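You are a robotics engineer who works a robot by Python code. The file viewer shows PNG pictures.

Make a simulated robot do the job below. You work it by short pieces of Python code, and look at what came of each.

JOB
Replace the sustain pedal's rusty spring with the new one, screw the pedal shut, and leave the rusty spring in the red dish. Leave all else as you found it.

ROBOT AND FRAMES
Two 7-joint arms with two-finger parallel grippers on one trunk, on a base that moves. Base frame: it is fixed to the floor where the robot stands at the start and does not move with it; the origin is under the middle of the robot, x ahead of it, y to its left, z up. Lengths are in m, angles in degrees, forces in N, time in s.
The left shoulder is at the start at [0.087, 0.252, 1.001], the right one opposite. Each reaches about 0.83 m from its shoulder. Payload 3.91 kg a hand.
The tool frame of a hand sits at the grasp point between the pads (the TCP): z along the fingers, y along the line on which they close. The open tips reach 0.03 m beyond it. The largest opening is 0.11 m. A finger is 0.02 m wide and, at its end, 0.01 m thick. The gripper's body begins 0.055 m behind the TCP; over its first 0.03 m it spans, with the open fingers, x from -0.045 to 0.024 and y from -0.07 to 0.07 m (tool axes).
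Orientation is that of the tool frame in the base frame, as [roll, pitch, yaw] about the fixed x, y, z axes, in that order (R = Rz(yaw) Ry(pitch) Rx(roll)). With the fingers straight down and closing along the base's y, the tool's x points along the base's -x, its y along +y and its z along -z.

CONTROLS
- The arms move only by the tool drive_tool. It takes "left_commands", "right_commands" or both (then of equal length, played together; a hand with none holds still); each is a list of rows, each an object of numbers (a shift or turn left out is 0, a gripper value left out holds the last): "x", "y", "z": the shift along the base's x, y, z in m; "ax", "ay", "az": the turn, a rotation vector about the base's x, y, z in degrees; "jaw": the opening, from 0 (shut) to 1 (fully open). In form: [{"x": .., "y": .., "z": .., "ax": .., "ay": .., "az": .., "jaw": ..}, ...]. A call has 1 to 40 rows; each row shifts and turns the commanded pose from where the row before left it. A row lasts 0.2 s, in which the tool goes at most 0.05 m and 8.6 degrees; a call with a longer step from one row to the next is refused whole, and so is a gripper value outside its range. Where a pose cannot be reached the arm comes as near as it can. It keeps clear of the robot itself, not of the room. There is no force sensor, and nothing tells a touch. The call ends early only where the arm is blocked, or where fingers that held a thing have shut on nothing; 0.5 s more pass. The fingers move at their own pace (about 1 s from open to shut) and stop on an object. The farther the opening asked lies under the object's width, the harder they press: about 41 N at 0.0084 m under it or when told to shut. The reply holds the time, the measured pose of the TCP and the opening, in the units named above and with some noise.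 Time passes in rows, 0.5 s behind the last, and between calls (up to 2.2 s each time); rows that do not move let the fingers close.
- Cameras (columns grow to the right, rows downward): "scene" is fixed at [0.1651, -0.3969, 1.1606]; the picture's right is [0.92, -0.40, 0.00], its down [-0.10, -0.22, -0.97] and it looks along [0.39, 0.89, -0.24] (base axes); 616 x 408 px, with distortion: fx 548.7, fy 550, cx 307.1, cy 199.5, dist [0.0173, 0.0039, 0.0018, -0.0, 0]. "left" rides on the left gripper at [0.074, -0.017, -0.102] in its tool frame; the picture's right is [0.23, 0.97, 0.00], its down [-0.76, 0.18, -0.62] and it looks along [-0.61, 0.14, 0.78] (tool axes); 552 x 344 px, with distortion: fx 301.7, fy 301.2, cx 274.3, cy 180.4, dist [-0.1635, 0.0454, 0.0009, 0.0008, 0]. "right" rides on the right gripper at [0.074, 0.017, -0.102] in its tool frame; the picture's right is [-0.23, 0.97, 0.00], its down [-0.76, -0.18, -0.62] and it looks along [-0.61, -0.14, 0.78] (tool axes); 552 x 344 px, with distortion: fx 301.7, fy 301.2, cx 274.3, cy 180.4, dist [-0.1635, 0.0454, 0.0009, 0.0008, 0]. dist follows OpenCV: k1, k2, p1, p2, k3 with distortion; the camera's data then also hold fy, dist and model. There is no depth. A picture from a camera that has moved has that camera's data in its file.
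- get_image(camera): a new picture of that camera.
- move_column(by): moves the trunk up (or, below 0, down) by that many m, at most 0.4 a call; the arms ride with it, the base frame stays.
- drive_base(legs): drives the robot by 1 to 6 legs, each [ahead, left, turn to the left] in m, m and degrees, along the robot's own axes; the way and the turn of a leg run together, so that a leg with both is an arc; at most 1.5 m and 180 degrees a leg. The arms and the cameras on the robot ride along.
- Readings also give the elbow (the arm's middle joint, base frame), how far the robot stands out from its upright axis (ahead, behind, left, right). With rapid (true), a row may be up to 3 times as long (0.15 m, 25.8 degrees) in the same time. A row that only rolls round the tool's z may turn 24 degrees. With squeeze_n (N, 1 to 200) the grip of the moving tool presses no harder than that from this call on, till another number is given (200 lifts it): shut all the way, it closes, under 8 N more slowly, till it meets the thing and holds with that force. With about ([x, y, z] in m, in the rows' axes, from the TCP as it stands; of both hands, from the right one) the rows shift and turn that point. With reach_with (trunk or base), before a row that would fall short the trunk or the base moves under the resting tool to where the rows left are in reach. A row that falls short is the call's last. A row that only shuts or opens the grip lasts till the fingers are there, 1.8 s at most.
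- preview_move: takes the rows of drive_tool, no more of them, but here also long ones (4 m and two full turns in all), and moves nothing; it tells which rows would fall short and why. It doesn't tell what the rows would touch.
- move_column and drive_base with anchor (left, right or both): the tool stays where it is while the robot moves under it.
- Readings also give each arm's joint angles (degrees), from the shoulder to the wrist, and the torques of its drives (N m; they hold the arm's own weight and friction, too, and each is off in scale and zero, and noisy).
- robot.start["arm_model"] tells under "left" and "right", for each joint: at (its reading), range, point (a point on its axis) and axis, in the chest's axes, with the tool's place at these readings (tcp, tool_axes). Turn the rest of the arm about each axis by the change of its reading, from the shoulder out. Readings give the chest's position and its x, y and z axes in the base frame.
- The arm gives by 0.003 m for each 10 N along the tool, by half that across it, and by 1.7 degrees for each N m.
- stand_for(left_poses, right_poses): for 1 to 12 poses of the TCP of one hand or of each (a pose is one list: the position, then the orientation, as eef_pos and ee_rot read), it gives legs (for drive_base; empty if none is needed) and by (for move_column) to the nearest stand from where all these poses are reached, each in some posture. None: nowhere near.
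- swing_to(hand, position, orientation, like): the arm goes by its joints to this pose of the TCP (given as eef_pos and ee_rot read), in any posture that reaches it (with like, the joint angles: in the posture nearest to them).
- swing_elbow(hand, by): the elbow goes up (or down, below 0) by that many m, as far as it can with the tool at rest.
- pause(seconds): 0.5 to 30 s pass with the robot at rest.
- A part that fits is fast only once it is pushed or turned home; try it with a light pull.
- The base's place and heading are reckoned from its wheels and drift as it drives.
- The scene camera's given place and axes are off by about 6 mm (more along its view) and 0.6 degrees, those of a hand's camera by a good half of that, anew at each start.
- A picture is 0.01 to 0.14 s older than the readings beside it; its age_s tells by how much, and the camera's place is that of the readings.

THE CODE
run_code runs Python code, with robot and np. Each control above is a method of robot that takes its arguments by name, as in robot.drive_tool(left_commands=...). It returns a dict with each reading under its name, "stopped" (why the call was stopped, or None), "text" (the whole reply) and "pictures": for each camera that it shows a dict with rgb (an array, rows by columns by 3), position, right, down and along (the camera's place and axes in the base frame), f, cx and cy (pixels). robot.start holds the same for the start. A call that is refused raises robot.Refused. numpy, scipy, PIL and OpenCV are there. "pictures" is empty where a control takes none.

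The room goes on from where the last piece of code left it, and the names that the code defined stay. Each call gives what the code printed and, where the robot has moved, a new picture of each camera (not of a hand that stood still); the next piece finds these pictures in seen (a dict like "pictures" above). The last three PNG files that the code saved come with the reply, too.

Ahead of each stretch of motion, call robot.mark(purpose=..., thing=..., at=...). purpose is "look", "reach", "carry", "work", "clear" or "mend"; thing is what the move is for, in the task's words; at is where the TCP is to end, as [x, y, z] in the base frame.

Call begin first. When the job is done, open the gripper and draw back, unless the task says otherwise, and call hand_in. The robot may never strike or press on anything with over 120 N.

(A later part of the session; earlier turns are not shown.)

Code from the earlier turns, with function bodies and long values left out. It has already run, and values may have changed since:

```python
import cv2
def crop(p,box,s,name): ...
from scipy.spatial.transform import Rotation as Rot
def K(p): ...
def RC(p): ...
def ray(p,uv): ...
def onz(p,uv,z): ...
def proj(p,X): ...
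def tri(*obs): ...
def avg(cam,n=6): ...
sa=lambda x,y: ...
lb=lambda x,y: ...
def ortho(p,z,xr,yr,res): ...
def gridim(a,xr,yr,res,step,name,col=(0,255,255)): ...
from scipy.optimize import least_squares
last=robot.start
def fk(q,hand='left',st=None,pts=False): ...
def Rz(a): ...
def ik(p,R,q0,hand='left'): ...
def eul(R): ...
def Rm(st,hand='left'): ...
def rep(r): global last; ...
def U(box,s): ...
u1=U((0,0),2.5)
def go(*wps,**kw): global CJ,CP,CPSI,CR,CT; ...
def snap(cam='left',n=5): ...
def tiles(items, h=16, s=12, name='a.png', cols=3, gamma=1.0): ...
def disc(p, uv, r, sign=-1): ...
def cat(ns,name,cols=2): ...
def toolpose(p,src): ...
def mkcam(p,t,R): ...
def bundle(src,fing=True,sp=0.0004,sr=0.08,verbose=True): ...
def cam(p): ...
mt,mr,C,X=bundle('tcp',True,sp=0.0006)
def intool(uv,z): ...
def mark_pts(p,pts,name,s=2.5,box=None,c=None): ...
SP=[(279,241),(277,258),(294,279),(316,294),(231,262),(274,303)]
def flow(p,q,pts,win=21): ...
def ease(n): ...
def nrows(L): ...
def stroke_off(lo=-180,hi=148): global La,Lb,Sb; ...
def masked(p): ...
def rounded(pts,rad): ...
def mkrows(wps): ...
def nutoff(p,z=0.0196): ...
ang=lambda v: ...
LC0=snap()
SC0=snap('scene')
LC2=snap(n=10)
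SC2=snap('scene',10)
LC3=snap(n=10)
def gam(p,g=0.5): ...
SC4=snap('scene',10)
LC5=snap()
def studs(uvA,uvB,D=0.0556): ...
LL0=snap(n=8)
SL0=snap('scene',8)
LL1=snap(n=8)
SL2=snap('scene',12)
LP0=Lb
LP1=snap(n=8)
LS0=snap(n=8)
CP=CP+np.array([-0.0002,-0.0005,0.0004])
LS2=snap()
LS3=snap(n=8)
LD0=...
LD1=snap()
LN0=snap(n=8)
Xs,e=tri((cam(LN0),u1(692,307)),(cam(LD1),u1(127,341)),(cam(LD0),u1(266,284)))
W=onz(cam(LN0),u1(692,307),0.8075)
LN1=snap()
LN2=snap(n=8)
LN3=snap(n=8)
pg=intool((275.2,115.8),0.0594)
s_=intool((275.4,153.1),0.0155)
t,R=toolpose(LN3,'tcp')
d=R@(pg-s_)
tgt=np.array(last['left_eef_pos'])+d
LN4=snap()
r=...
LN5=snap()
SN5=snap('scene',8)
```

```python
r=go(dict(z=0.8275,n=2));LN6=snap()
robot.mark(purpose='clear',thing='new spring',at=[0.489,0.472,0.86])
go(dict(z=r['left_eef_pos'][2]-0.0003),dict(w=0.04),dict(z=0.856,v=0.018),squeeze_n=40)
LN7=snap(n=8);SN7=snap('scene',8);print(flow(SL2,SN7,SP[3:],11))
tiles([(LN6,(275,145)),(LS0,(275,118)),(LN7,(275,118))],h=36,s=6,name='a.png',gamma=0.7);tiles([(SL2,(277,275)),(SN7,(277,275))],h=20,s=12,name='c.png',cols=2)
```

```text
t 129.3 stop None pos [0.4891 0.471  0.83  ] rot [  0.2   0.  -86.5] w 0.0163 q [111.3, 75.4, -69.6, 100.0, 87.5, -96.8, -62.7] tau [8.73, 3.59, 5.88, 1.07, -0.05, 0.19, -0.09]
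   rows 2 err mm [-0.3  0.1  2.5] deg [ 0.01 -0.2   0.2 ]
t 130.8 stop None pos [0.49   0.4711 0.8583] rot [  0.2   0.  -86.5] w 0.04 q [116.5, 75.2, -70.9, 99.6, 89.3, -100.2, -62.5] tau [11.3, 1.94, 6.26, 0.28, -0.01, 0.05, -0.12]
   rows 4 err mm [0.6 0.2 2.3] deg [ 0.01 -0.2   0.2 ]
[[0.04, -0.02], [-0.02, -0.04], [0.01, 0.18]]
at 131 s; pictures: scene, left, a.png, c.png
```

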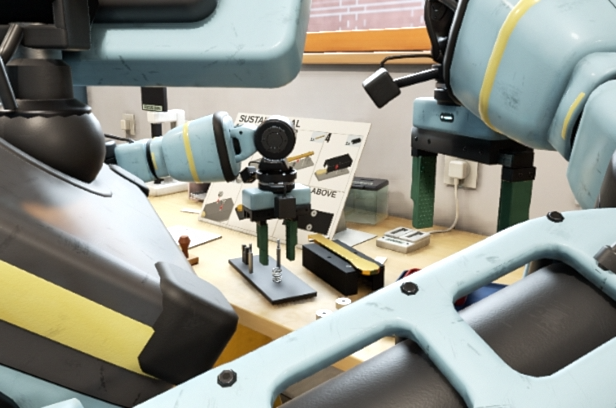

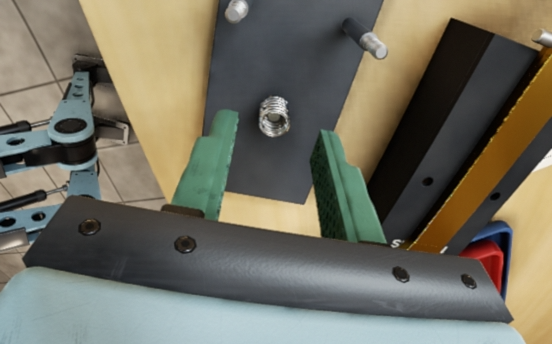

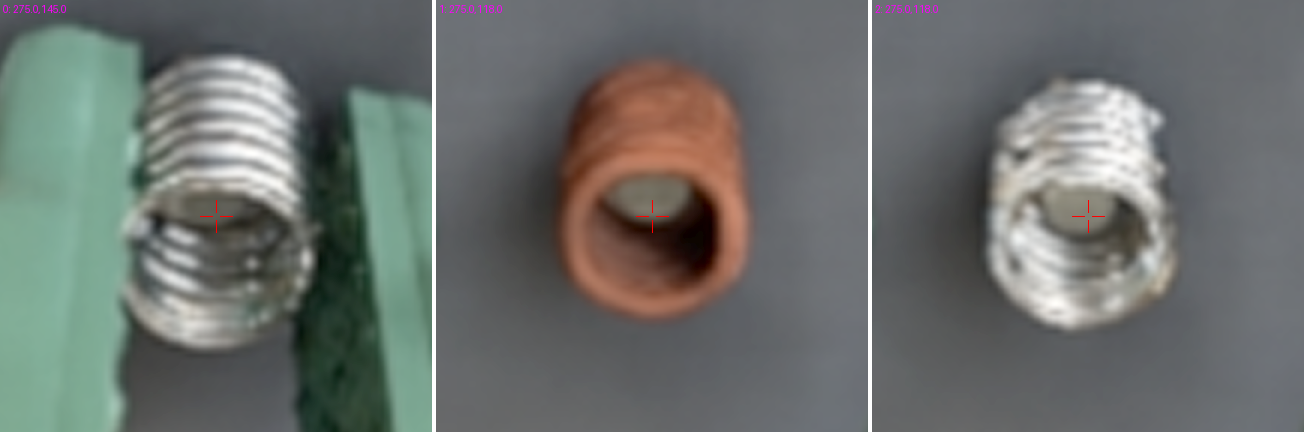

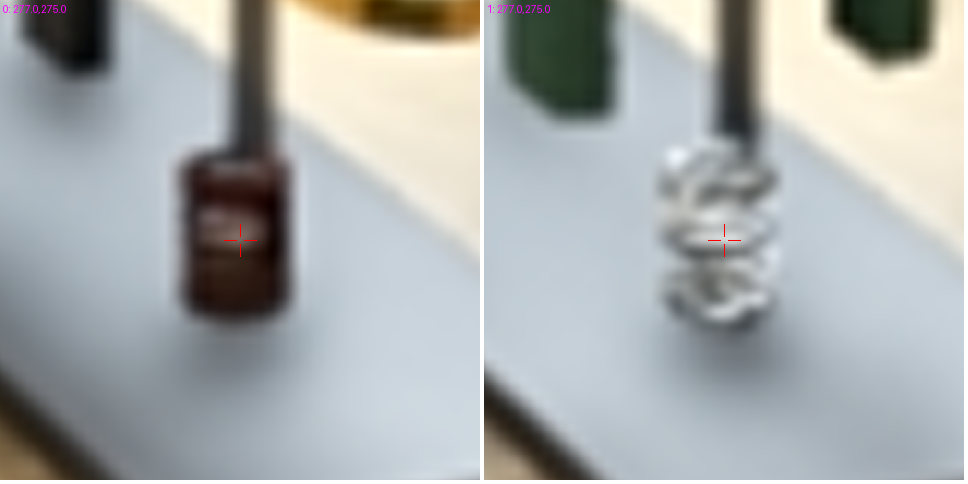

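```python
def sync(f=0.8):
    global CP
    CP=CP+f*(np.array(last['left_eef_pos'])-CP)
sync(0.85)
robot.mark(purpose='reach',thing='lever of the sustain pedal',at=[0.6156,0.4672,0.857])
go(dict(p=(0.6156,0.4672,0.866),via=[(0.49,0.471,0.888),(0.6156,0.4672,0.888)],r=0.02,v=0.03,psi=-87),dict(z=0.8578,n=2))
LP2=snap(n=8)
print(flow(LP1,LP2,[(260,206),(238,203),(393,102),(485,65),(288,215)]))
tiles([(p,(258,208)) for p in [LL0,LP1,LP2]],h=30,s=7,name='a.png',gamma=0.7)
```

```text
t 133.0 stop None pos [0.615  0.4691 0.8556] rot [ -0.1   0.  -87.1] w 0.04 q [121.4, 52.2, -72.9, 64.6, 81.6, -101.4, -75.8] tau [16.91, 1.67, 6.17, 1.48, 0.03, -0.05, -0.14]
   rows 9 err mm [-0.6  1.9 -2.2] deg [-0.01  0.1  -0.1 ]
[[-2.39, 2.02], [0.35, 2.54], [0.49, 2.6], [-0.14, 2.31], [0.35, 2.65]]
at 133 s; pictures: scene, left, a.png
```

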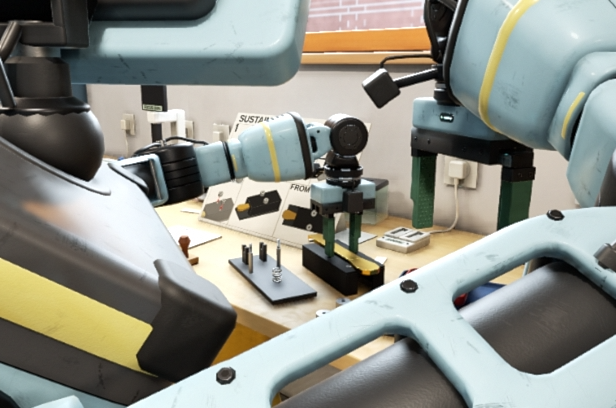

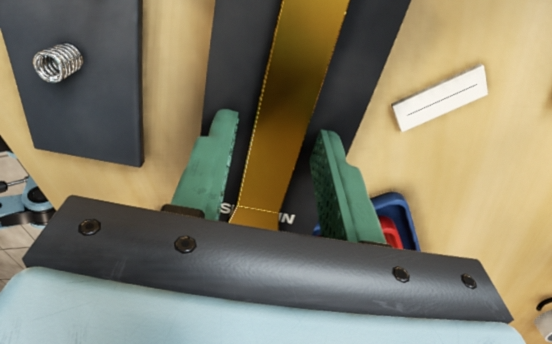

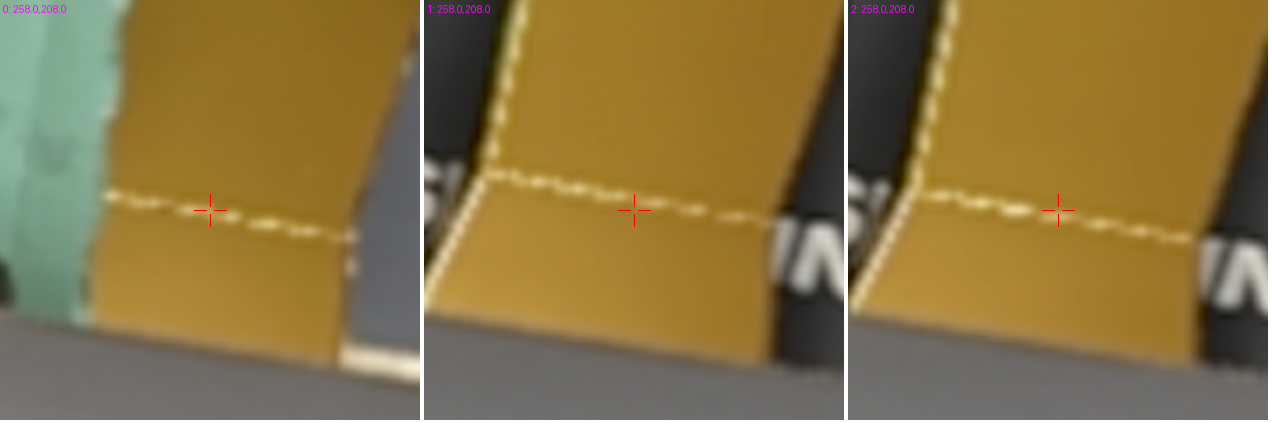

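```python
sync(0.5)
go(dict(w=0),squeeze_n=40);LP3=snap(n=6)
robot.mark(purpose='carry',thing='lever of the sustain pedal',at=[0.4885,0.4868,0.846])
go(dict(p=(0.4885,0.4868,0.868),via=[(0.6153,0.468,0.897),(0.4885,0.4868,0.897)],r=0.014,v=0.026,psi=-86.55),dict(n=1))
LL3=snap(n=8);SL3=snap('scene',8)
print(flow(LP0,LP3,[(393,102),(485,65),(222,124),(288,215)]))
fl=flow(LL1,LL3,[(223,64),(369,99)],25);print(fl)
a3=np.array([222.6,64.9])+fl[0];b3=np.array([369.3,99.7])+fl[1]
tiles([(LL0,(220.4,67.5)),(LL0,(372.1,103)),(LL0,(258,208)),(LL0,(279,10)),(LL1,(222.6,64.9)),(LL1,(369.3,99.7)),(LL0,(346,10)),(LL3,(346,10)),(LL3,a3),(LL3,b3),(LL3,(258,208)),(LL3,(279,10))],h=12,s=14,name='a.png',cols=4)
crop(gam(SL3,.9),(215,200,335,315),8,'c.png')
```

```text
t 133.5 stop None pos [0.6151 0.4692 0.8556] rot [ -0.1   0.  -87.1] w 0.0254 q [121.4, 52.2, -72.9, 64.6, 81.6, -101.4, -75.8] tau [17.21, 0.52, 6.15, 1.45, 0.0, -0.17, -0.07]
   rows 1 err mm [-0.2  1.  -1.1] deg [-0.01  0.1  -0.1 ]
t 135.7 stop None pos [0.4877 0.4876 0.8689] rot [ -0.1  -0.3 -86.5] w 0.0254 q [115.4, 75.7, -68.4, 97.1, 89.2, -102.0, -65.6] tau [11.7, 3.3, 7.97, 1.15, -0.07, -0.04, -0.07]
   rows 10 err mm [-0.8  0.8  0.9] deg [-0.31  0.08  0.05]
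[[0.32, 1.77], [0.25, 1.66], [-0.71, 1.14], [0.14, 0.96]]
[[6.84, -11.9], [-8.72, -14.8]]
at 136 s; pictures: scene, left, a.png, c.png
```

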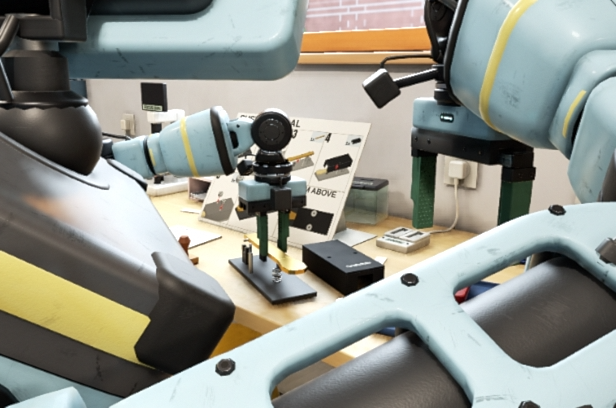

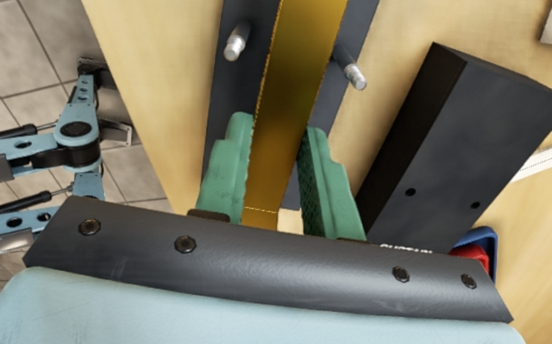

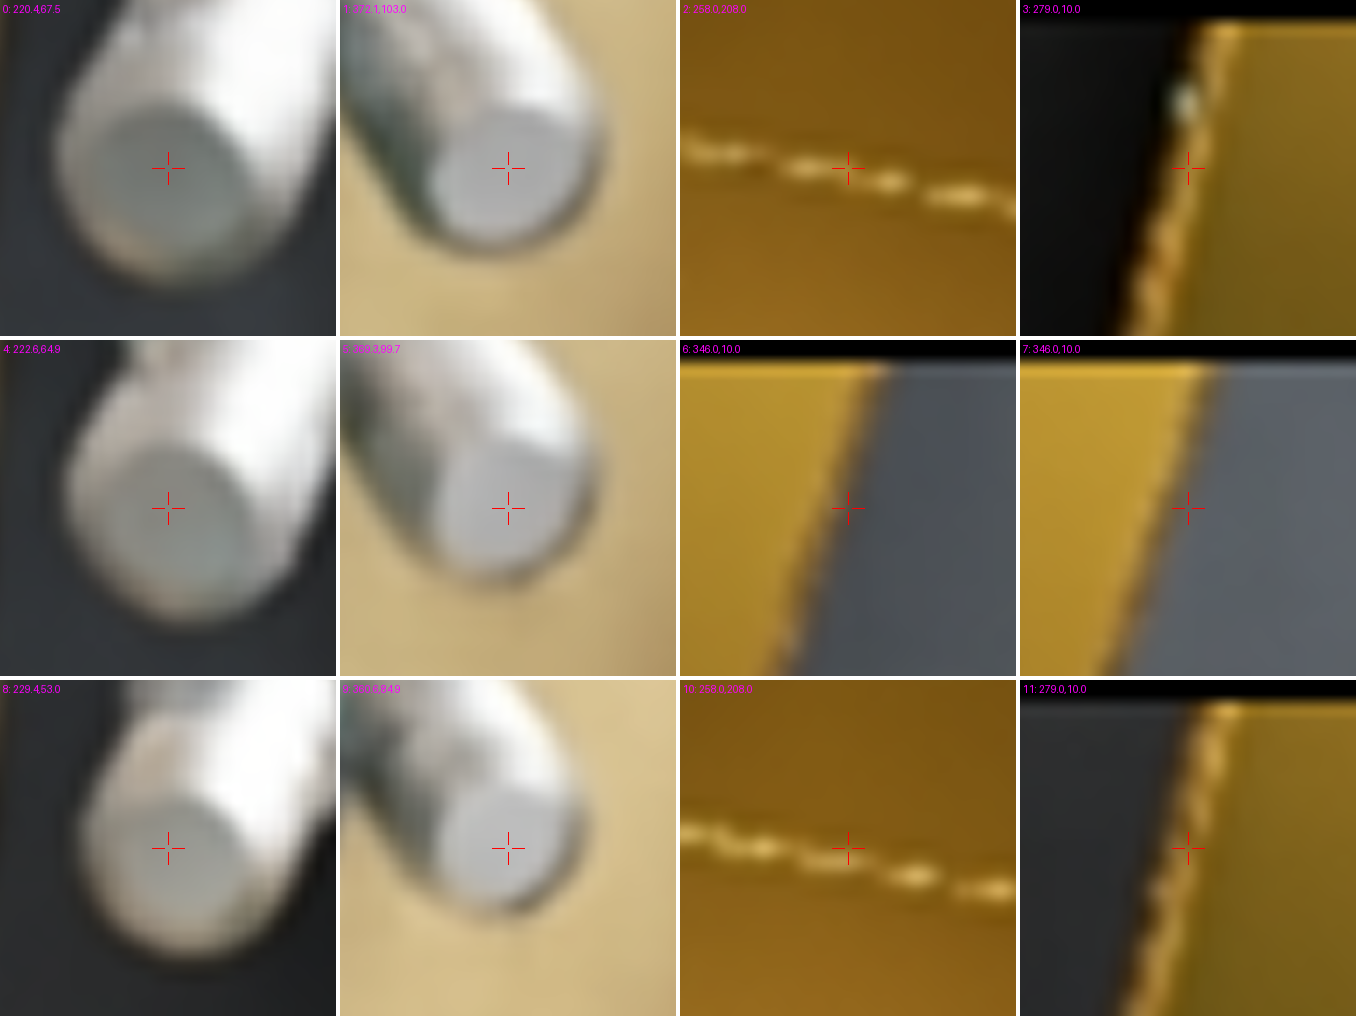

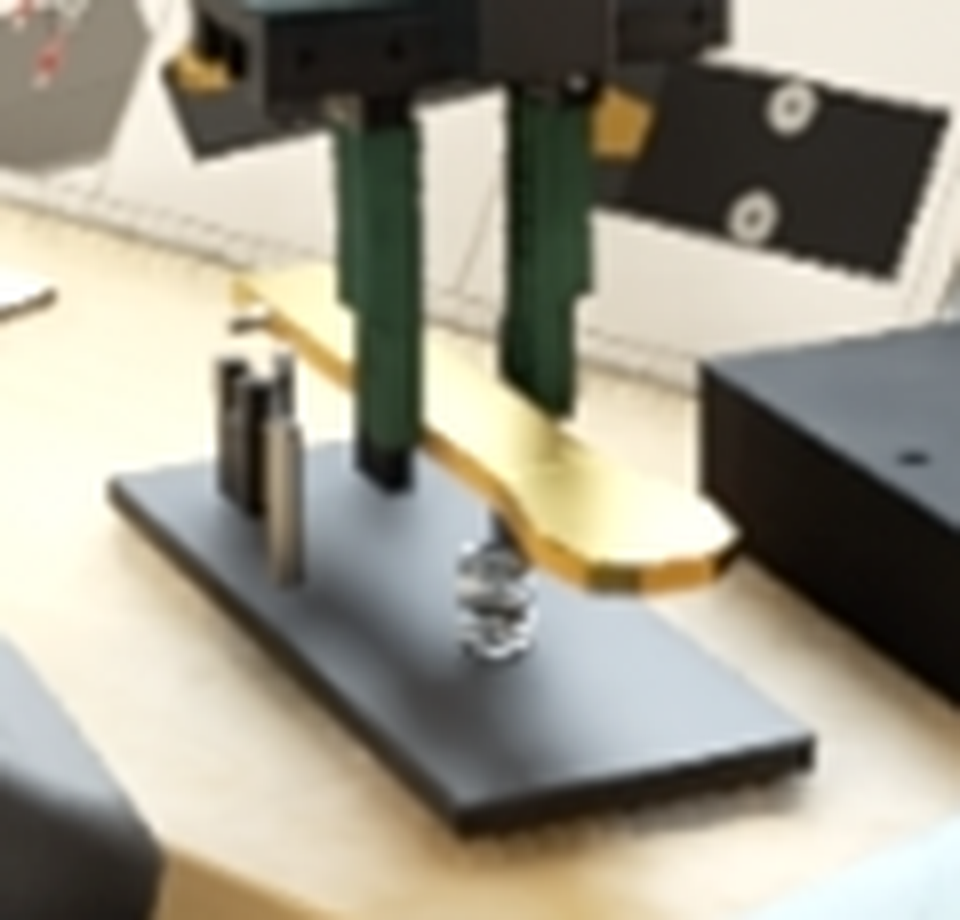

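```python
for p,a,b in [(LL0,(220.8,68.3),(372.2,103.5)),(LL1,(223.2,65.7),(369.4,99.8)),(LL3,(230.3,54.0),(360.6,85.1))]:
    m,an=studs(a,b);t,R=toolpose(p,'tcp');print(m,round(an,2),t,t+R@m, 'axle rel studs',R@(np.array([0.094,0,0.027])-m))
```

```text
[ 0.0401 -0.0007 -0.002 ] 0.31 [0.4882 0.4868 0.8461] [0.4851 0.5268 0.8484] axle rel studs [-0.0027  0.054  -0.0286]
[ 0.0398 -0.0004  0.0024] 0.28 [0.4896 0.486  0.8519] [0.4867 0.5257 0.8498] axle rel studs [-0.003   0.0543 -0.0242]
[0.0397 0.0001 0.0185] 0.33 [0.4877 0.4876 0.8689] [0.4853 0.5272 0.8502] axle rel studs [-0.0034  0.0541 -0.0088]
at 136 s; pictures: none, as the robot has not moved
```

```python
robot.mark(purpose='work',thing='lever of the sustain pedal',at=[0.4885,0.4872,0.846])
r=go(dict(d=(0.0002,0.0004,0),z=0.856,n=3),dict(z=0.849,n=3))
LL4=snap()
if r['left_eef_pos'][2]-CP[2]<0.0022: r=go(dict(z=0.8442,n=3))
LL5=snap(n=8);SL5=snap('scene',8)
print(flow(LL0,LL5,[(221,68),(372,103),(258,208)],25),flow(SL0,SL5,SP[2:],11))
tiles([(SL0,(250,253)),(SL5,(250,253)),(SL0,(290,278)),(SL5,(290,278))],h=22,s=12,name='c.png',cols=2)
```

```text
t 137.0 stop None pos [0.4882 0.4874 0.8492] rot [ -0.1   0.1 -86.5] w 0.0254 q [113.2, 75.8, -69.1, 97.4, 88.1, -99.5, -65.6] tau [11.27, 2.39, 8.06, 1.6, 0.72, 0.27, -0.12]
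   rows 6 err mm [-0.5  0.2  0.2] deg [0.09 0.11 0.05]
t 137.7 stop None pos [0.4891 0.4874 0.8464] rot [ -0.1   0.  -86.5] w 0.0254 q [112.9, 75.9, -69.1, 97.4, 88.1, -99.1, -65.7] tau [8.51, 1.21, 6.12, 1.64, 0.54, 0.47, -0.08]
   rows 3 err mm [0.4 0.2 2.2] deg [-0.01  0.1   0.05]
[[0.52, 2.6], [-0.44, 2.11], [-2.65, -0.06]] [[-0.33, 0.11], [0.01, 0.01], [-0.0, -0.0], [-0.02, -0.0]]
at 138 s; pictures: scene, left, c.png
```

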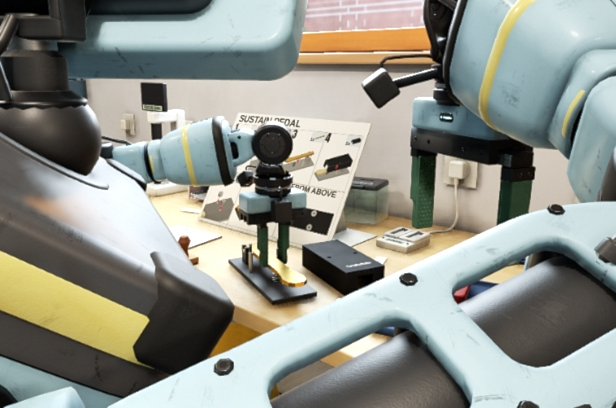

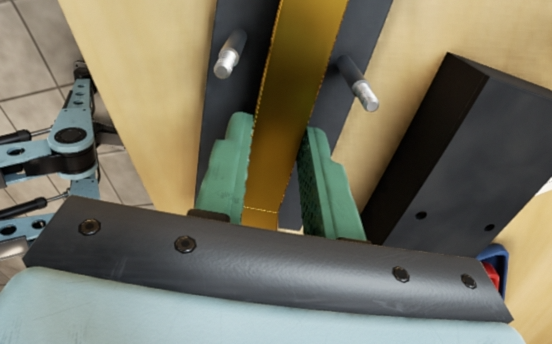

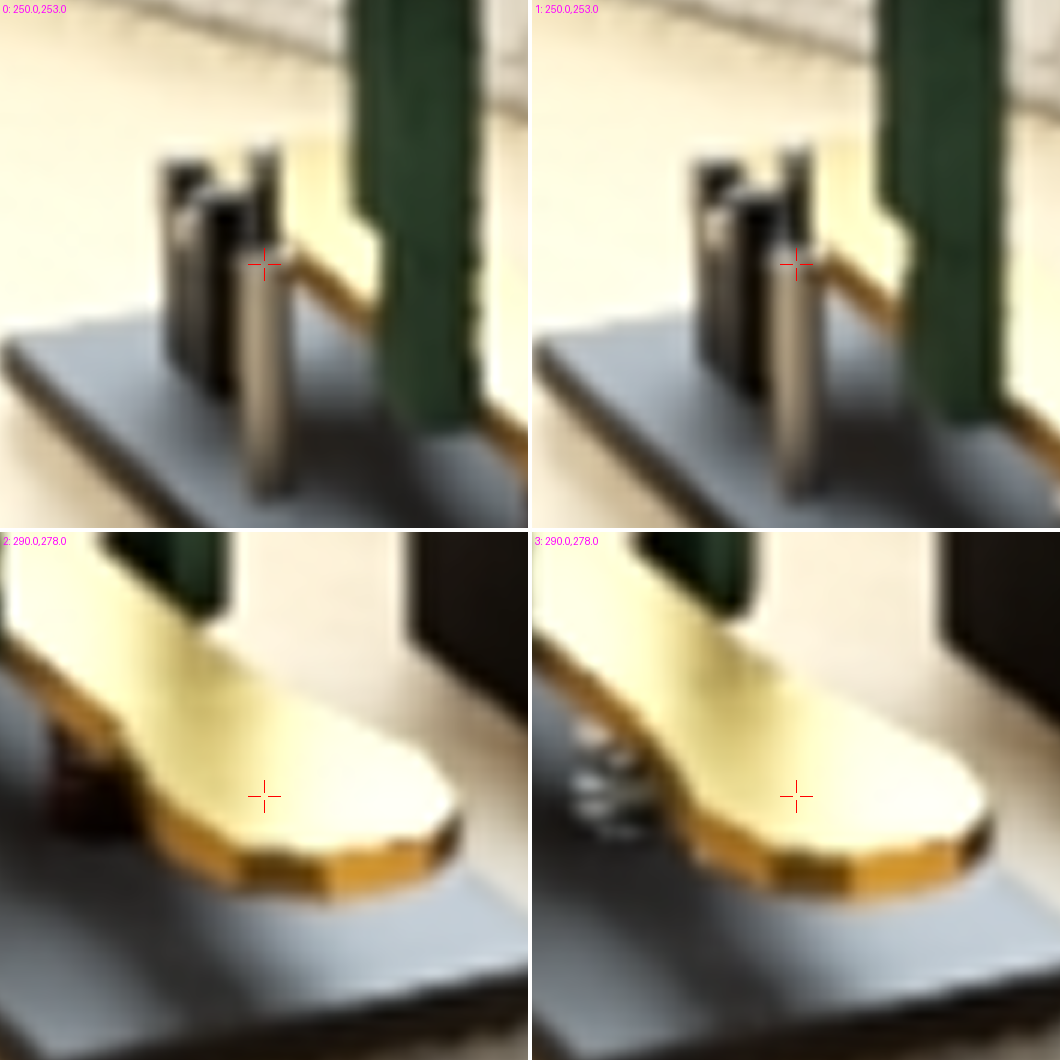

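```python
robot.mark(purpose='clear',thing='lever of the sustain pedal',at=[0.4885,0.4872,0.875])
go(dict(z=0.846),dict(w=0.045));LL6=snap()
robot.mark(purpose='reach',thing='cover of the sustain pedal',at=[0.6155,0.4684,0.8248])
go(dict(p=(0.6157,0.4684,0.845),via=[(0.4887,0.4872,0.885),(0.6157,0.4684,0.885)],r=0.022,v=0.028,psi=-86.5,w=0.102),dict(z=0.8252,v=0.009))
LC6=snap(n=8);SC6=snap('scene',10)
print(flow(LC5,LC6,[(213,159),(336,182),(409,128),(514,85)]))
tiles([(SC4,(250,253)),(SC6,(250,253)),(SC4,(290,278)),(SC6,(290,278))],h=22,s=12,name='c.png',cols=2)
tiles([(p,q) for p in [LC3,LC6] for q in [(211,160),(335,184)]],h=14,s=16,name='a.png',cols=2,gamma=0.6)
```

```text
t 138.5 stop None pos [0.4881 0.4878 0.8455] rot [ -0.1   0.  -86.5] w 0.0453 q [112.8, 75.8, -69.1, 97.6, 88.1, -99.0, -65.4] tau [10.65, 3.81, 7.41, 0.84, 0.05, -0.04, -0.11]
   rows 2 err mm [-0.6  0.6 -0.5] deg [-0.01  0.1   0.05]
t 141.0 stop None pos [0.6156 0.4683 0.8252] rot [  0.    0.  -86.5] w 0.1018 q [116.7, 52.4, -71.0, 65.0, 79.9, -98.4, -75.5] tau [16.88, 1.99, 6.48, 2.04, -0.04, -0.07, -0.11]
   rows 11 err mm [-0.1 -0.1  0. ] deg [-0.  0. -0.]
[[-1.19, 2.14], [-1.0, 2.15], [0.17, 1.16], [0.16, 1.15]]
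at 141 s; pictures: scene, left, c.png, a.png
```

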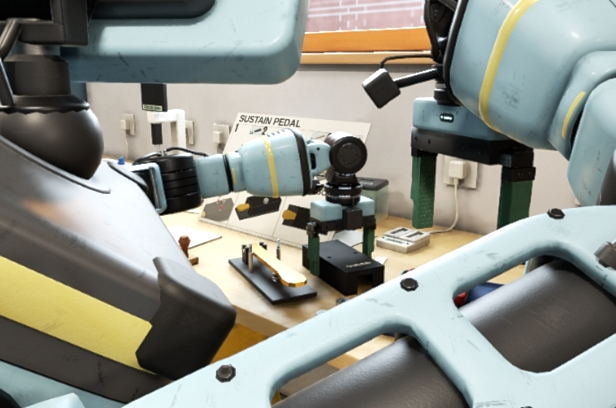

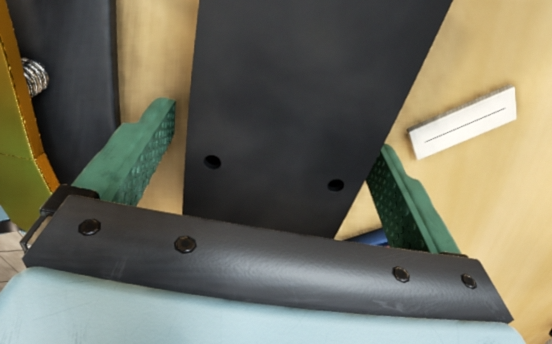

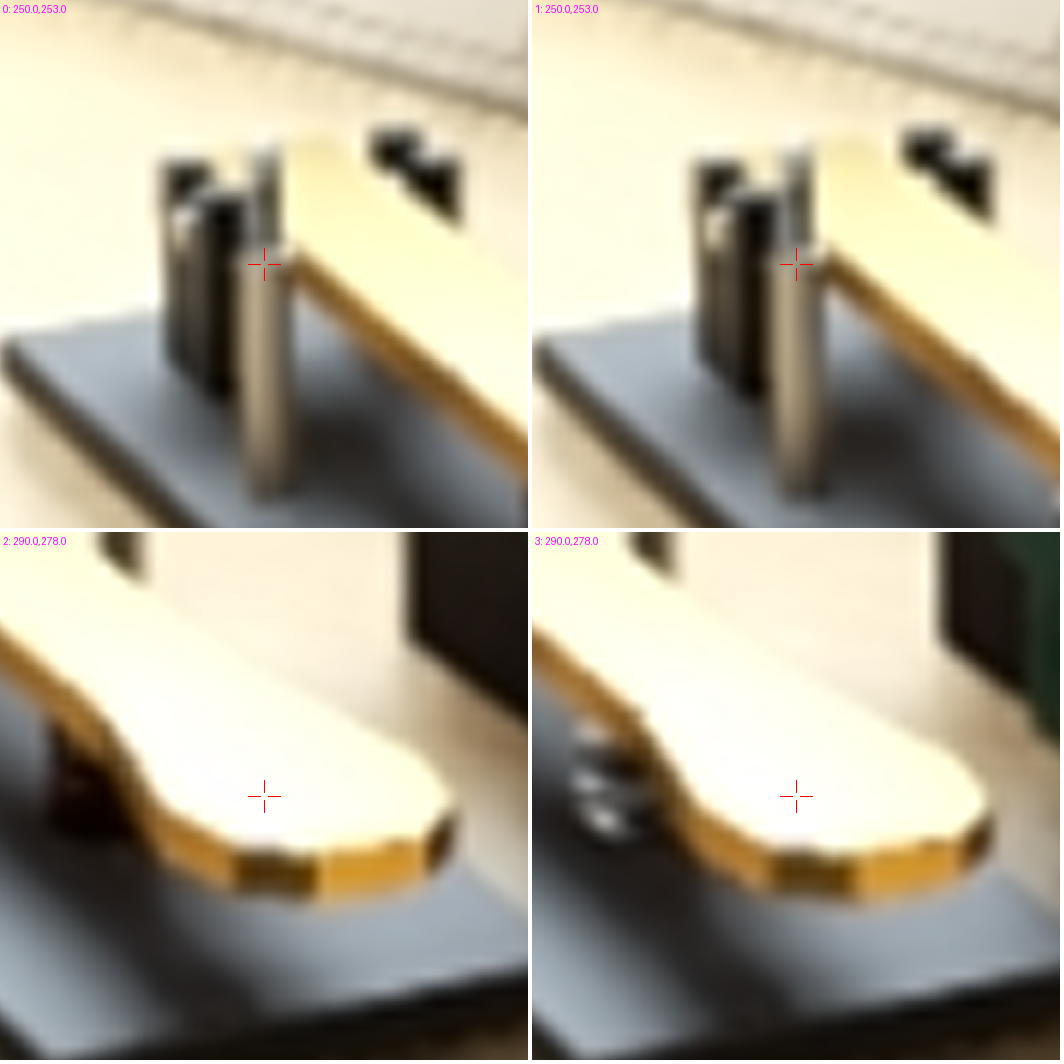

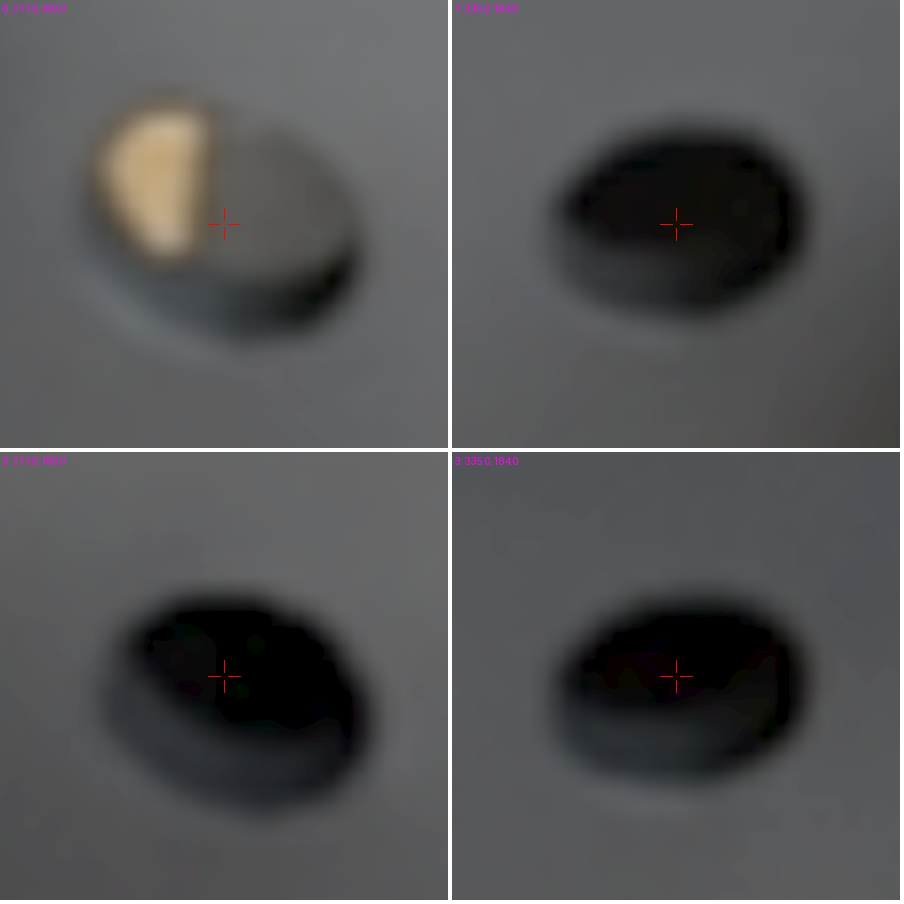

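```python
go(dict(w=0),squeeze_n=30)
robot.mark(purpose='carry',thing='cover of the sustain pedal',at=[0.4858,0.5305,0.836])
go(dict(p=(0.4858,0.5308,0.893),via=[(0.6157,0.4684,0.915),(0.4858,0.5308,0.915)],r=0.018,v=0.03,psi=-86.45),dict(z=0.857,v=0.012),dict(n=1))
LC7=snap(n=10);SC7=snap('scene',10)
FP=[(519,112),(484,213),(487,229),(546,190)]
crop(gam(LC2,.8),(0,0,552,344),2.2,'b.png');crop(gam(LC7,.8),(0,0,552,344),2.2,'c.png')
tiles([(p,q) for p in [LC2,LC7] for q in [(211,160),(335,184)]],h=14,s=16,name='a.png',cols=2,gamma=0.6)
print(flow(SC2,SC7,[(277,249),(316,294),(302,250),(229,231),(266,225)],11))
```

```text
t 142.6 stop None pos [0.6155 0.4683 0.8252] rot [  0.    0.  -86.5] w 0.0796 q [116.7, 52.4, -71.0, 65.0, 79.9, -98.5, -75.5] tau [16.93, 2.44, 6.57, 1.81, 0.02, -0.01, -0.09]
   rows 1 err mm [-0.2 -0.1  0. ] deg [-0.  0. -0.]
t 145.8 stop None pos [0.4841 0.5308 0.8566] rot [  0.    0.  -86.5] w 0.0796 q [116.6, 78.2, -71.0, 92.1, 88.5, -100.3, -73.0] tau [10.45, 2.47, 7.57, 0.61, -0.04, -0.03, -0.13]
   rows 15 err mm [-1.7  0.  -0.4] deg [-0.    0.   -0.05]
[[1.73, -3.24], [0.0, 0.01], [-0.27, -2.25], [-0.71, -2.49], [-0.82, -2.68]]
at 146 s; pictures: scene, left, b.png, c.png, a.png
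```

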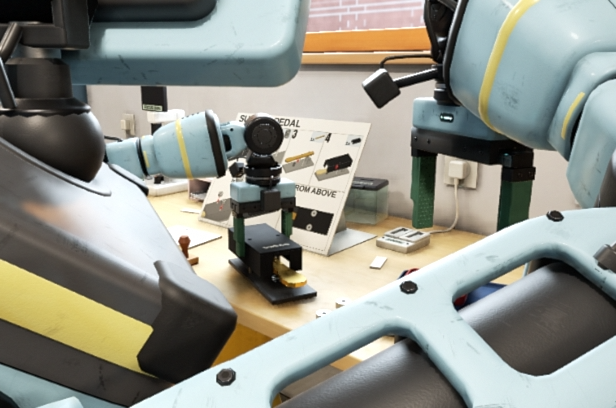

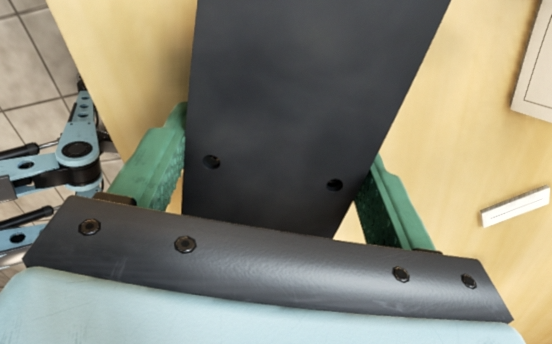

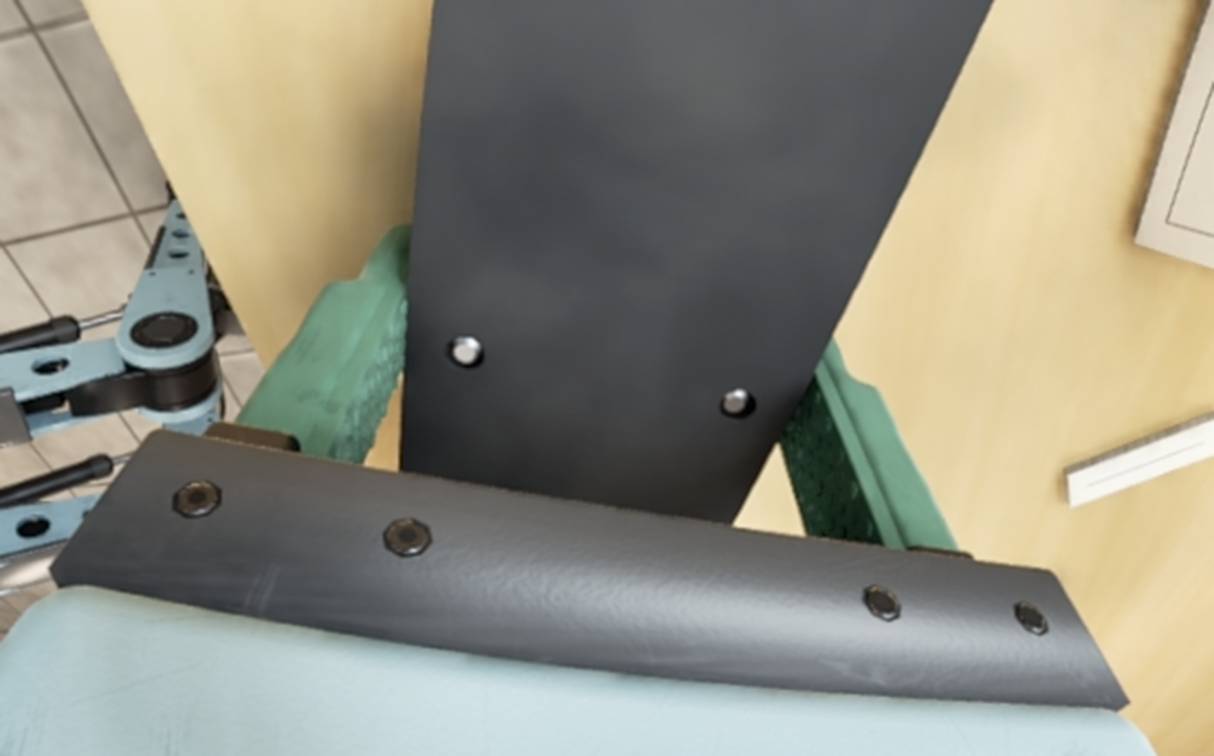

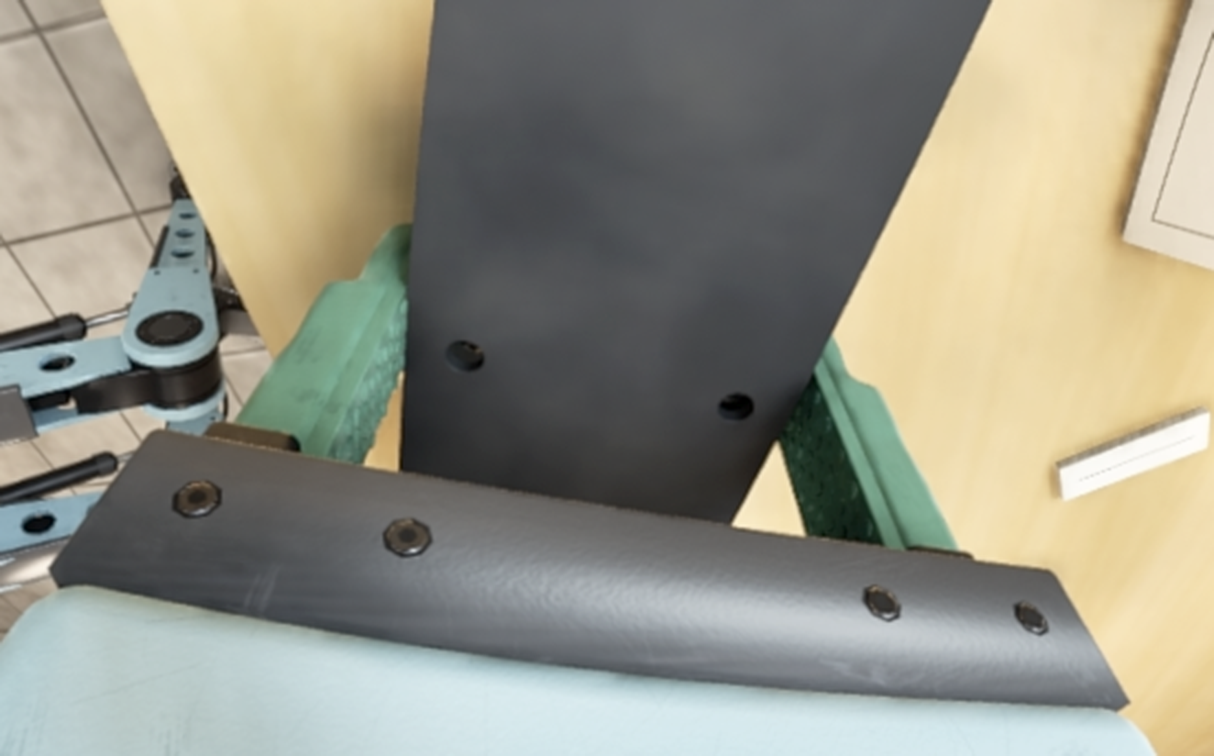

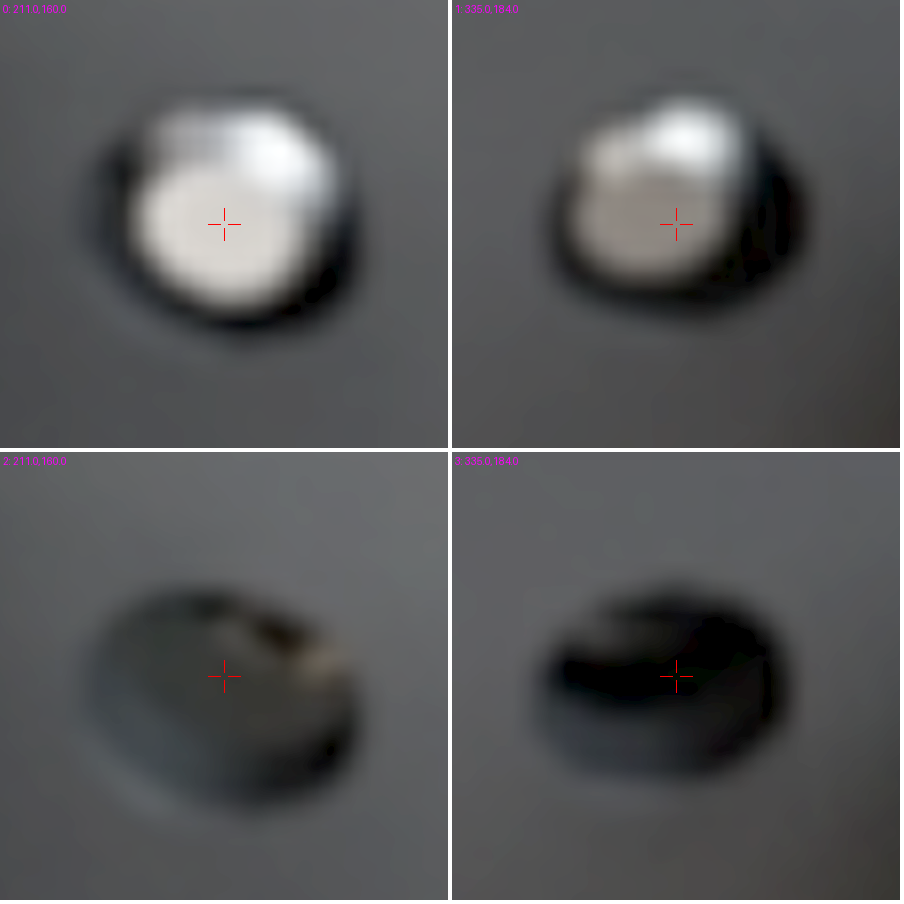

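```python
def edge_x(p,v,u0,h=7):
    g=cv2.GaussianBlur(p['rgb'].astype(np.float32),(0,0),1.0);s=(g[v,:,0]-g[v,:,2])[u0-h:u0+h+1];d=np.diff(s);d=np.clip(d-0.3*d.max(),0,None);return u0-h+0.5+(d*np.arange(len(d))).sum()/d.sum()
def relpose(pa,pb):
    pts=np.array([(517,110),(485,214),(487,228),(531,101)],float);fl=np.array(flow(pa,pb,pts,17));ca=cam(pa)
    W=[onz(ca,q,z) for q,z in zip(pts,[0.782,0.783,0.783,0.79])]
    vs=[10,40,70,130];ue=lambda v:int(38+v*0.5)
    E=[onz(ca,(edge_x(pa,v,ue(v),12),v),0.78) for v in vs];eb=[(edge_x(pb,v,ue(v)+3,14),v) for v in vs]
    dirv=(E[-1]-E[0]);n=np.cross(dirv,[0,0,1]);n/=np.linalg.norm(n)
    t,R=toolpose(pb,'tcp')
    def f(x):
        R2=Rot.from_rotvec(x[3:]).as_matrix()@R;c=mkcam(pb,t+x[:3]+R2@mt,R2@mr)
        return np.r_[((proj(c,W)-pts-fl)/0.25).ravel(),[(onz(c,q,0.78)-e)@n/0.0002 for q,e in zip(eb,E)],x[:3]/0.002,x[3:]/np.radians(0.1)]
    s=least_squares(f,np.zeros(6),x_scale=0.001);print('corr',(s.x[:3]*1000).round(2),np.degrees(s.x[3:]).round(2),'cost',round(s.cost,1));return t+s.x[:3]
tn=relpose(LC2,LC7);t2,R2=toolpose(LC2,'tcp');R=Rm(last)
hn=(intool((210.6,161.5),0.0003)+intool((334.2,184.5),0.0003))/2;ho=(intool((210.8,159.9),0.0)+intool((335.2,183.7),0.0))/2
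so=(intool((210.8,160.5),0.0008)+intool((333.2,183.7),0.0008))/2
print(hn,ho,so,'holes now',tn+R@hn,'studs',t2+R2@so)
```

```text
corr [1.14 1.04 0.65] [0.12 0.11 0.21] cost 9.5
[-0.001  -0.0004  0.0003] [-0.0001 -0.0003  0.    ] [-0.0009 -0.0006  0.0008] holes now [0.4849 0.5308 0.857 ] studs [0.4857 0.5298 0.8507]
at 146 s; pictures: none, as the robot has not moved
```

```python
robot.mark(purpose='work',thing='cover of the sustain pedal',at=[0.4855,0.5303,0.836])
r=go(dict(d=(0.0006,-0.0005,-0.0015),n=1),dict(z=0.8495,n=3))
LC8=snap(n=6)
tiles([(p,q) for p in [LC2,LC8] for q in [(211,160),(335,184)]],h=14,s=16,name='a.png',cols=2,gamma=0.6)
```

```text
t 146.9 stop None pos [0.4867 0.53   0.8504] rot [ -0.1   0.  -86.5] w 0.0796 q [115.8, 78.1, -71.2, 92.0, 88.2, -99.3, -73.0] tau [10.54, 3.63, 7.62, 1.0, 0.0, -0.01, -0.11]
   rows 4 err mm [ 0.3 -0.3  0.9] deg [-0.01  0.1  -0.05]
at 147 s; pictures: scene, left, a.png
```

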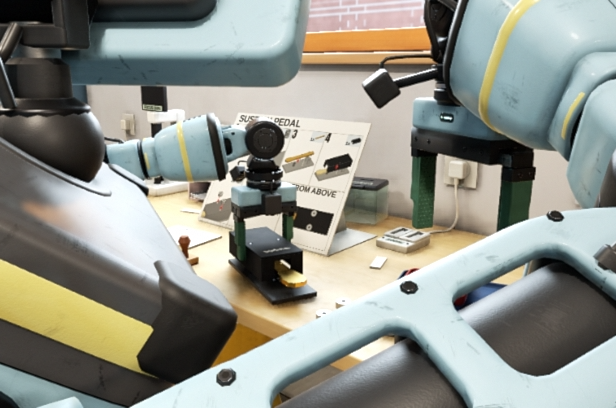

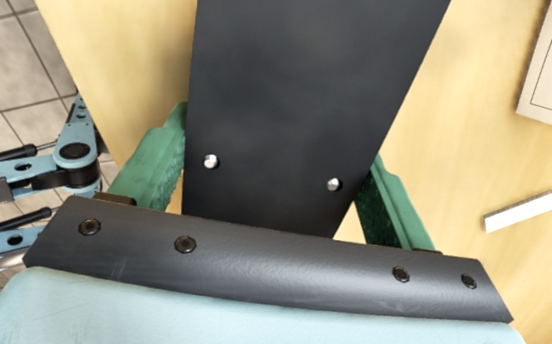

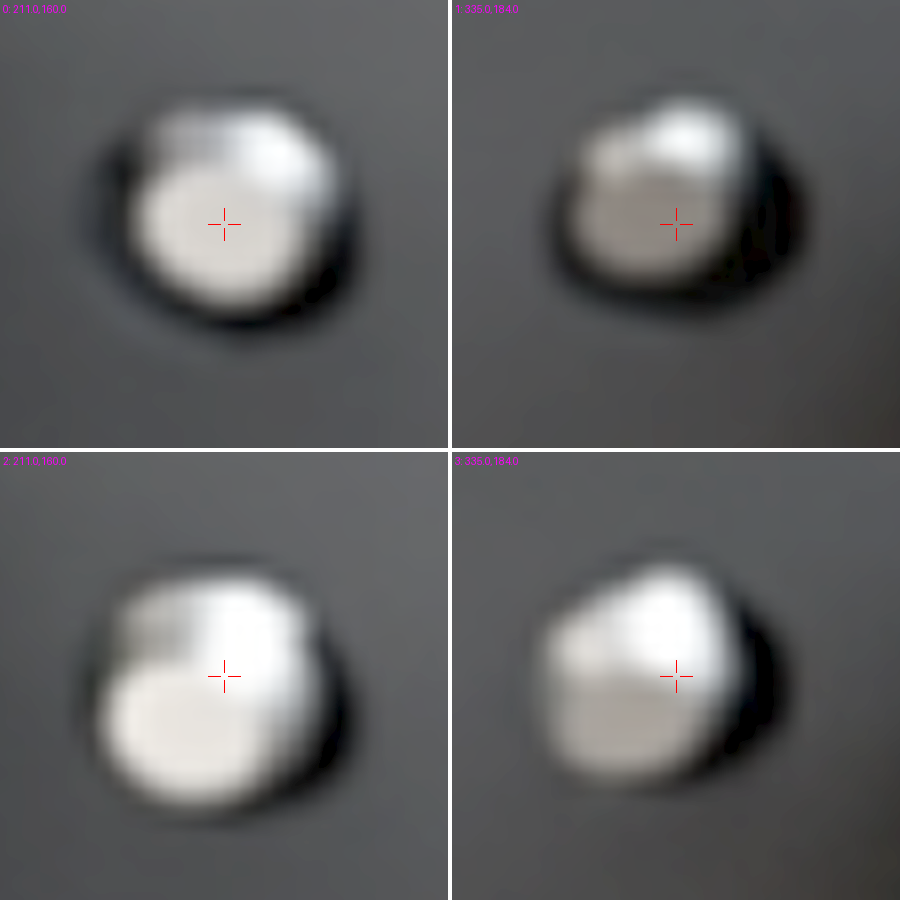

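```python
r=go(dict(d=(-0.0005,0.0002,0),z=0.8332,n=5))
LC9=snap(n=6);SC9=snap('scene',8)
tiles([(p,q) for p in [LC0,LC9] for q in [(208,168),(337,192)]],h=20,s=11,name='a.png',cols=2,gamma=0.6)
print(flow(SC0,SC9,SP[1:],11));crop(gam(SC9,.8),(215,200,335,315),8,'c.png')
```

```text
t 148.1 stop None pos [0.4857 0.5317 0.8372] rot [  0.    0.  -86.5] w 0.0796 q [114.2, 78.2, -71.6, 92.1, 87.9, -97.3, -73.1] tau [7.43, 2.36, 5.9, 0.65, 0.06, 0.12, -0.14]
   rows 5 err mm [-0.2  1.2  4. ] deg [-0.    0.   -0.05]
[[-0.51, 0.04], [0.02, 0.0], [0.0, -0.0], [-0.02, -0.03], [0.05, -0.0]]
at 148 s; pictures: scene, left, a.png, c.png
```

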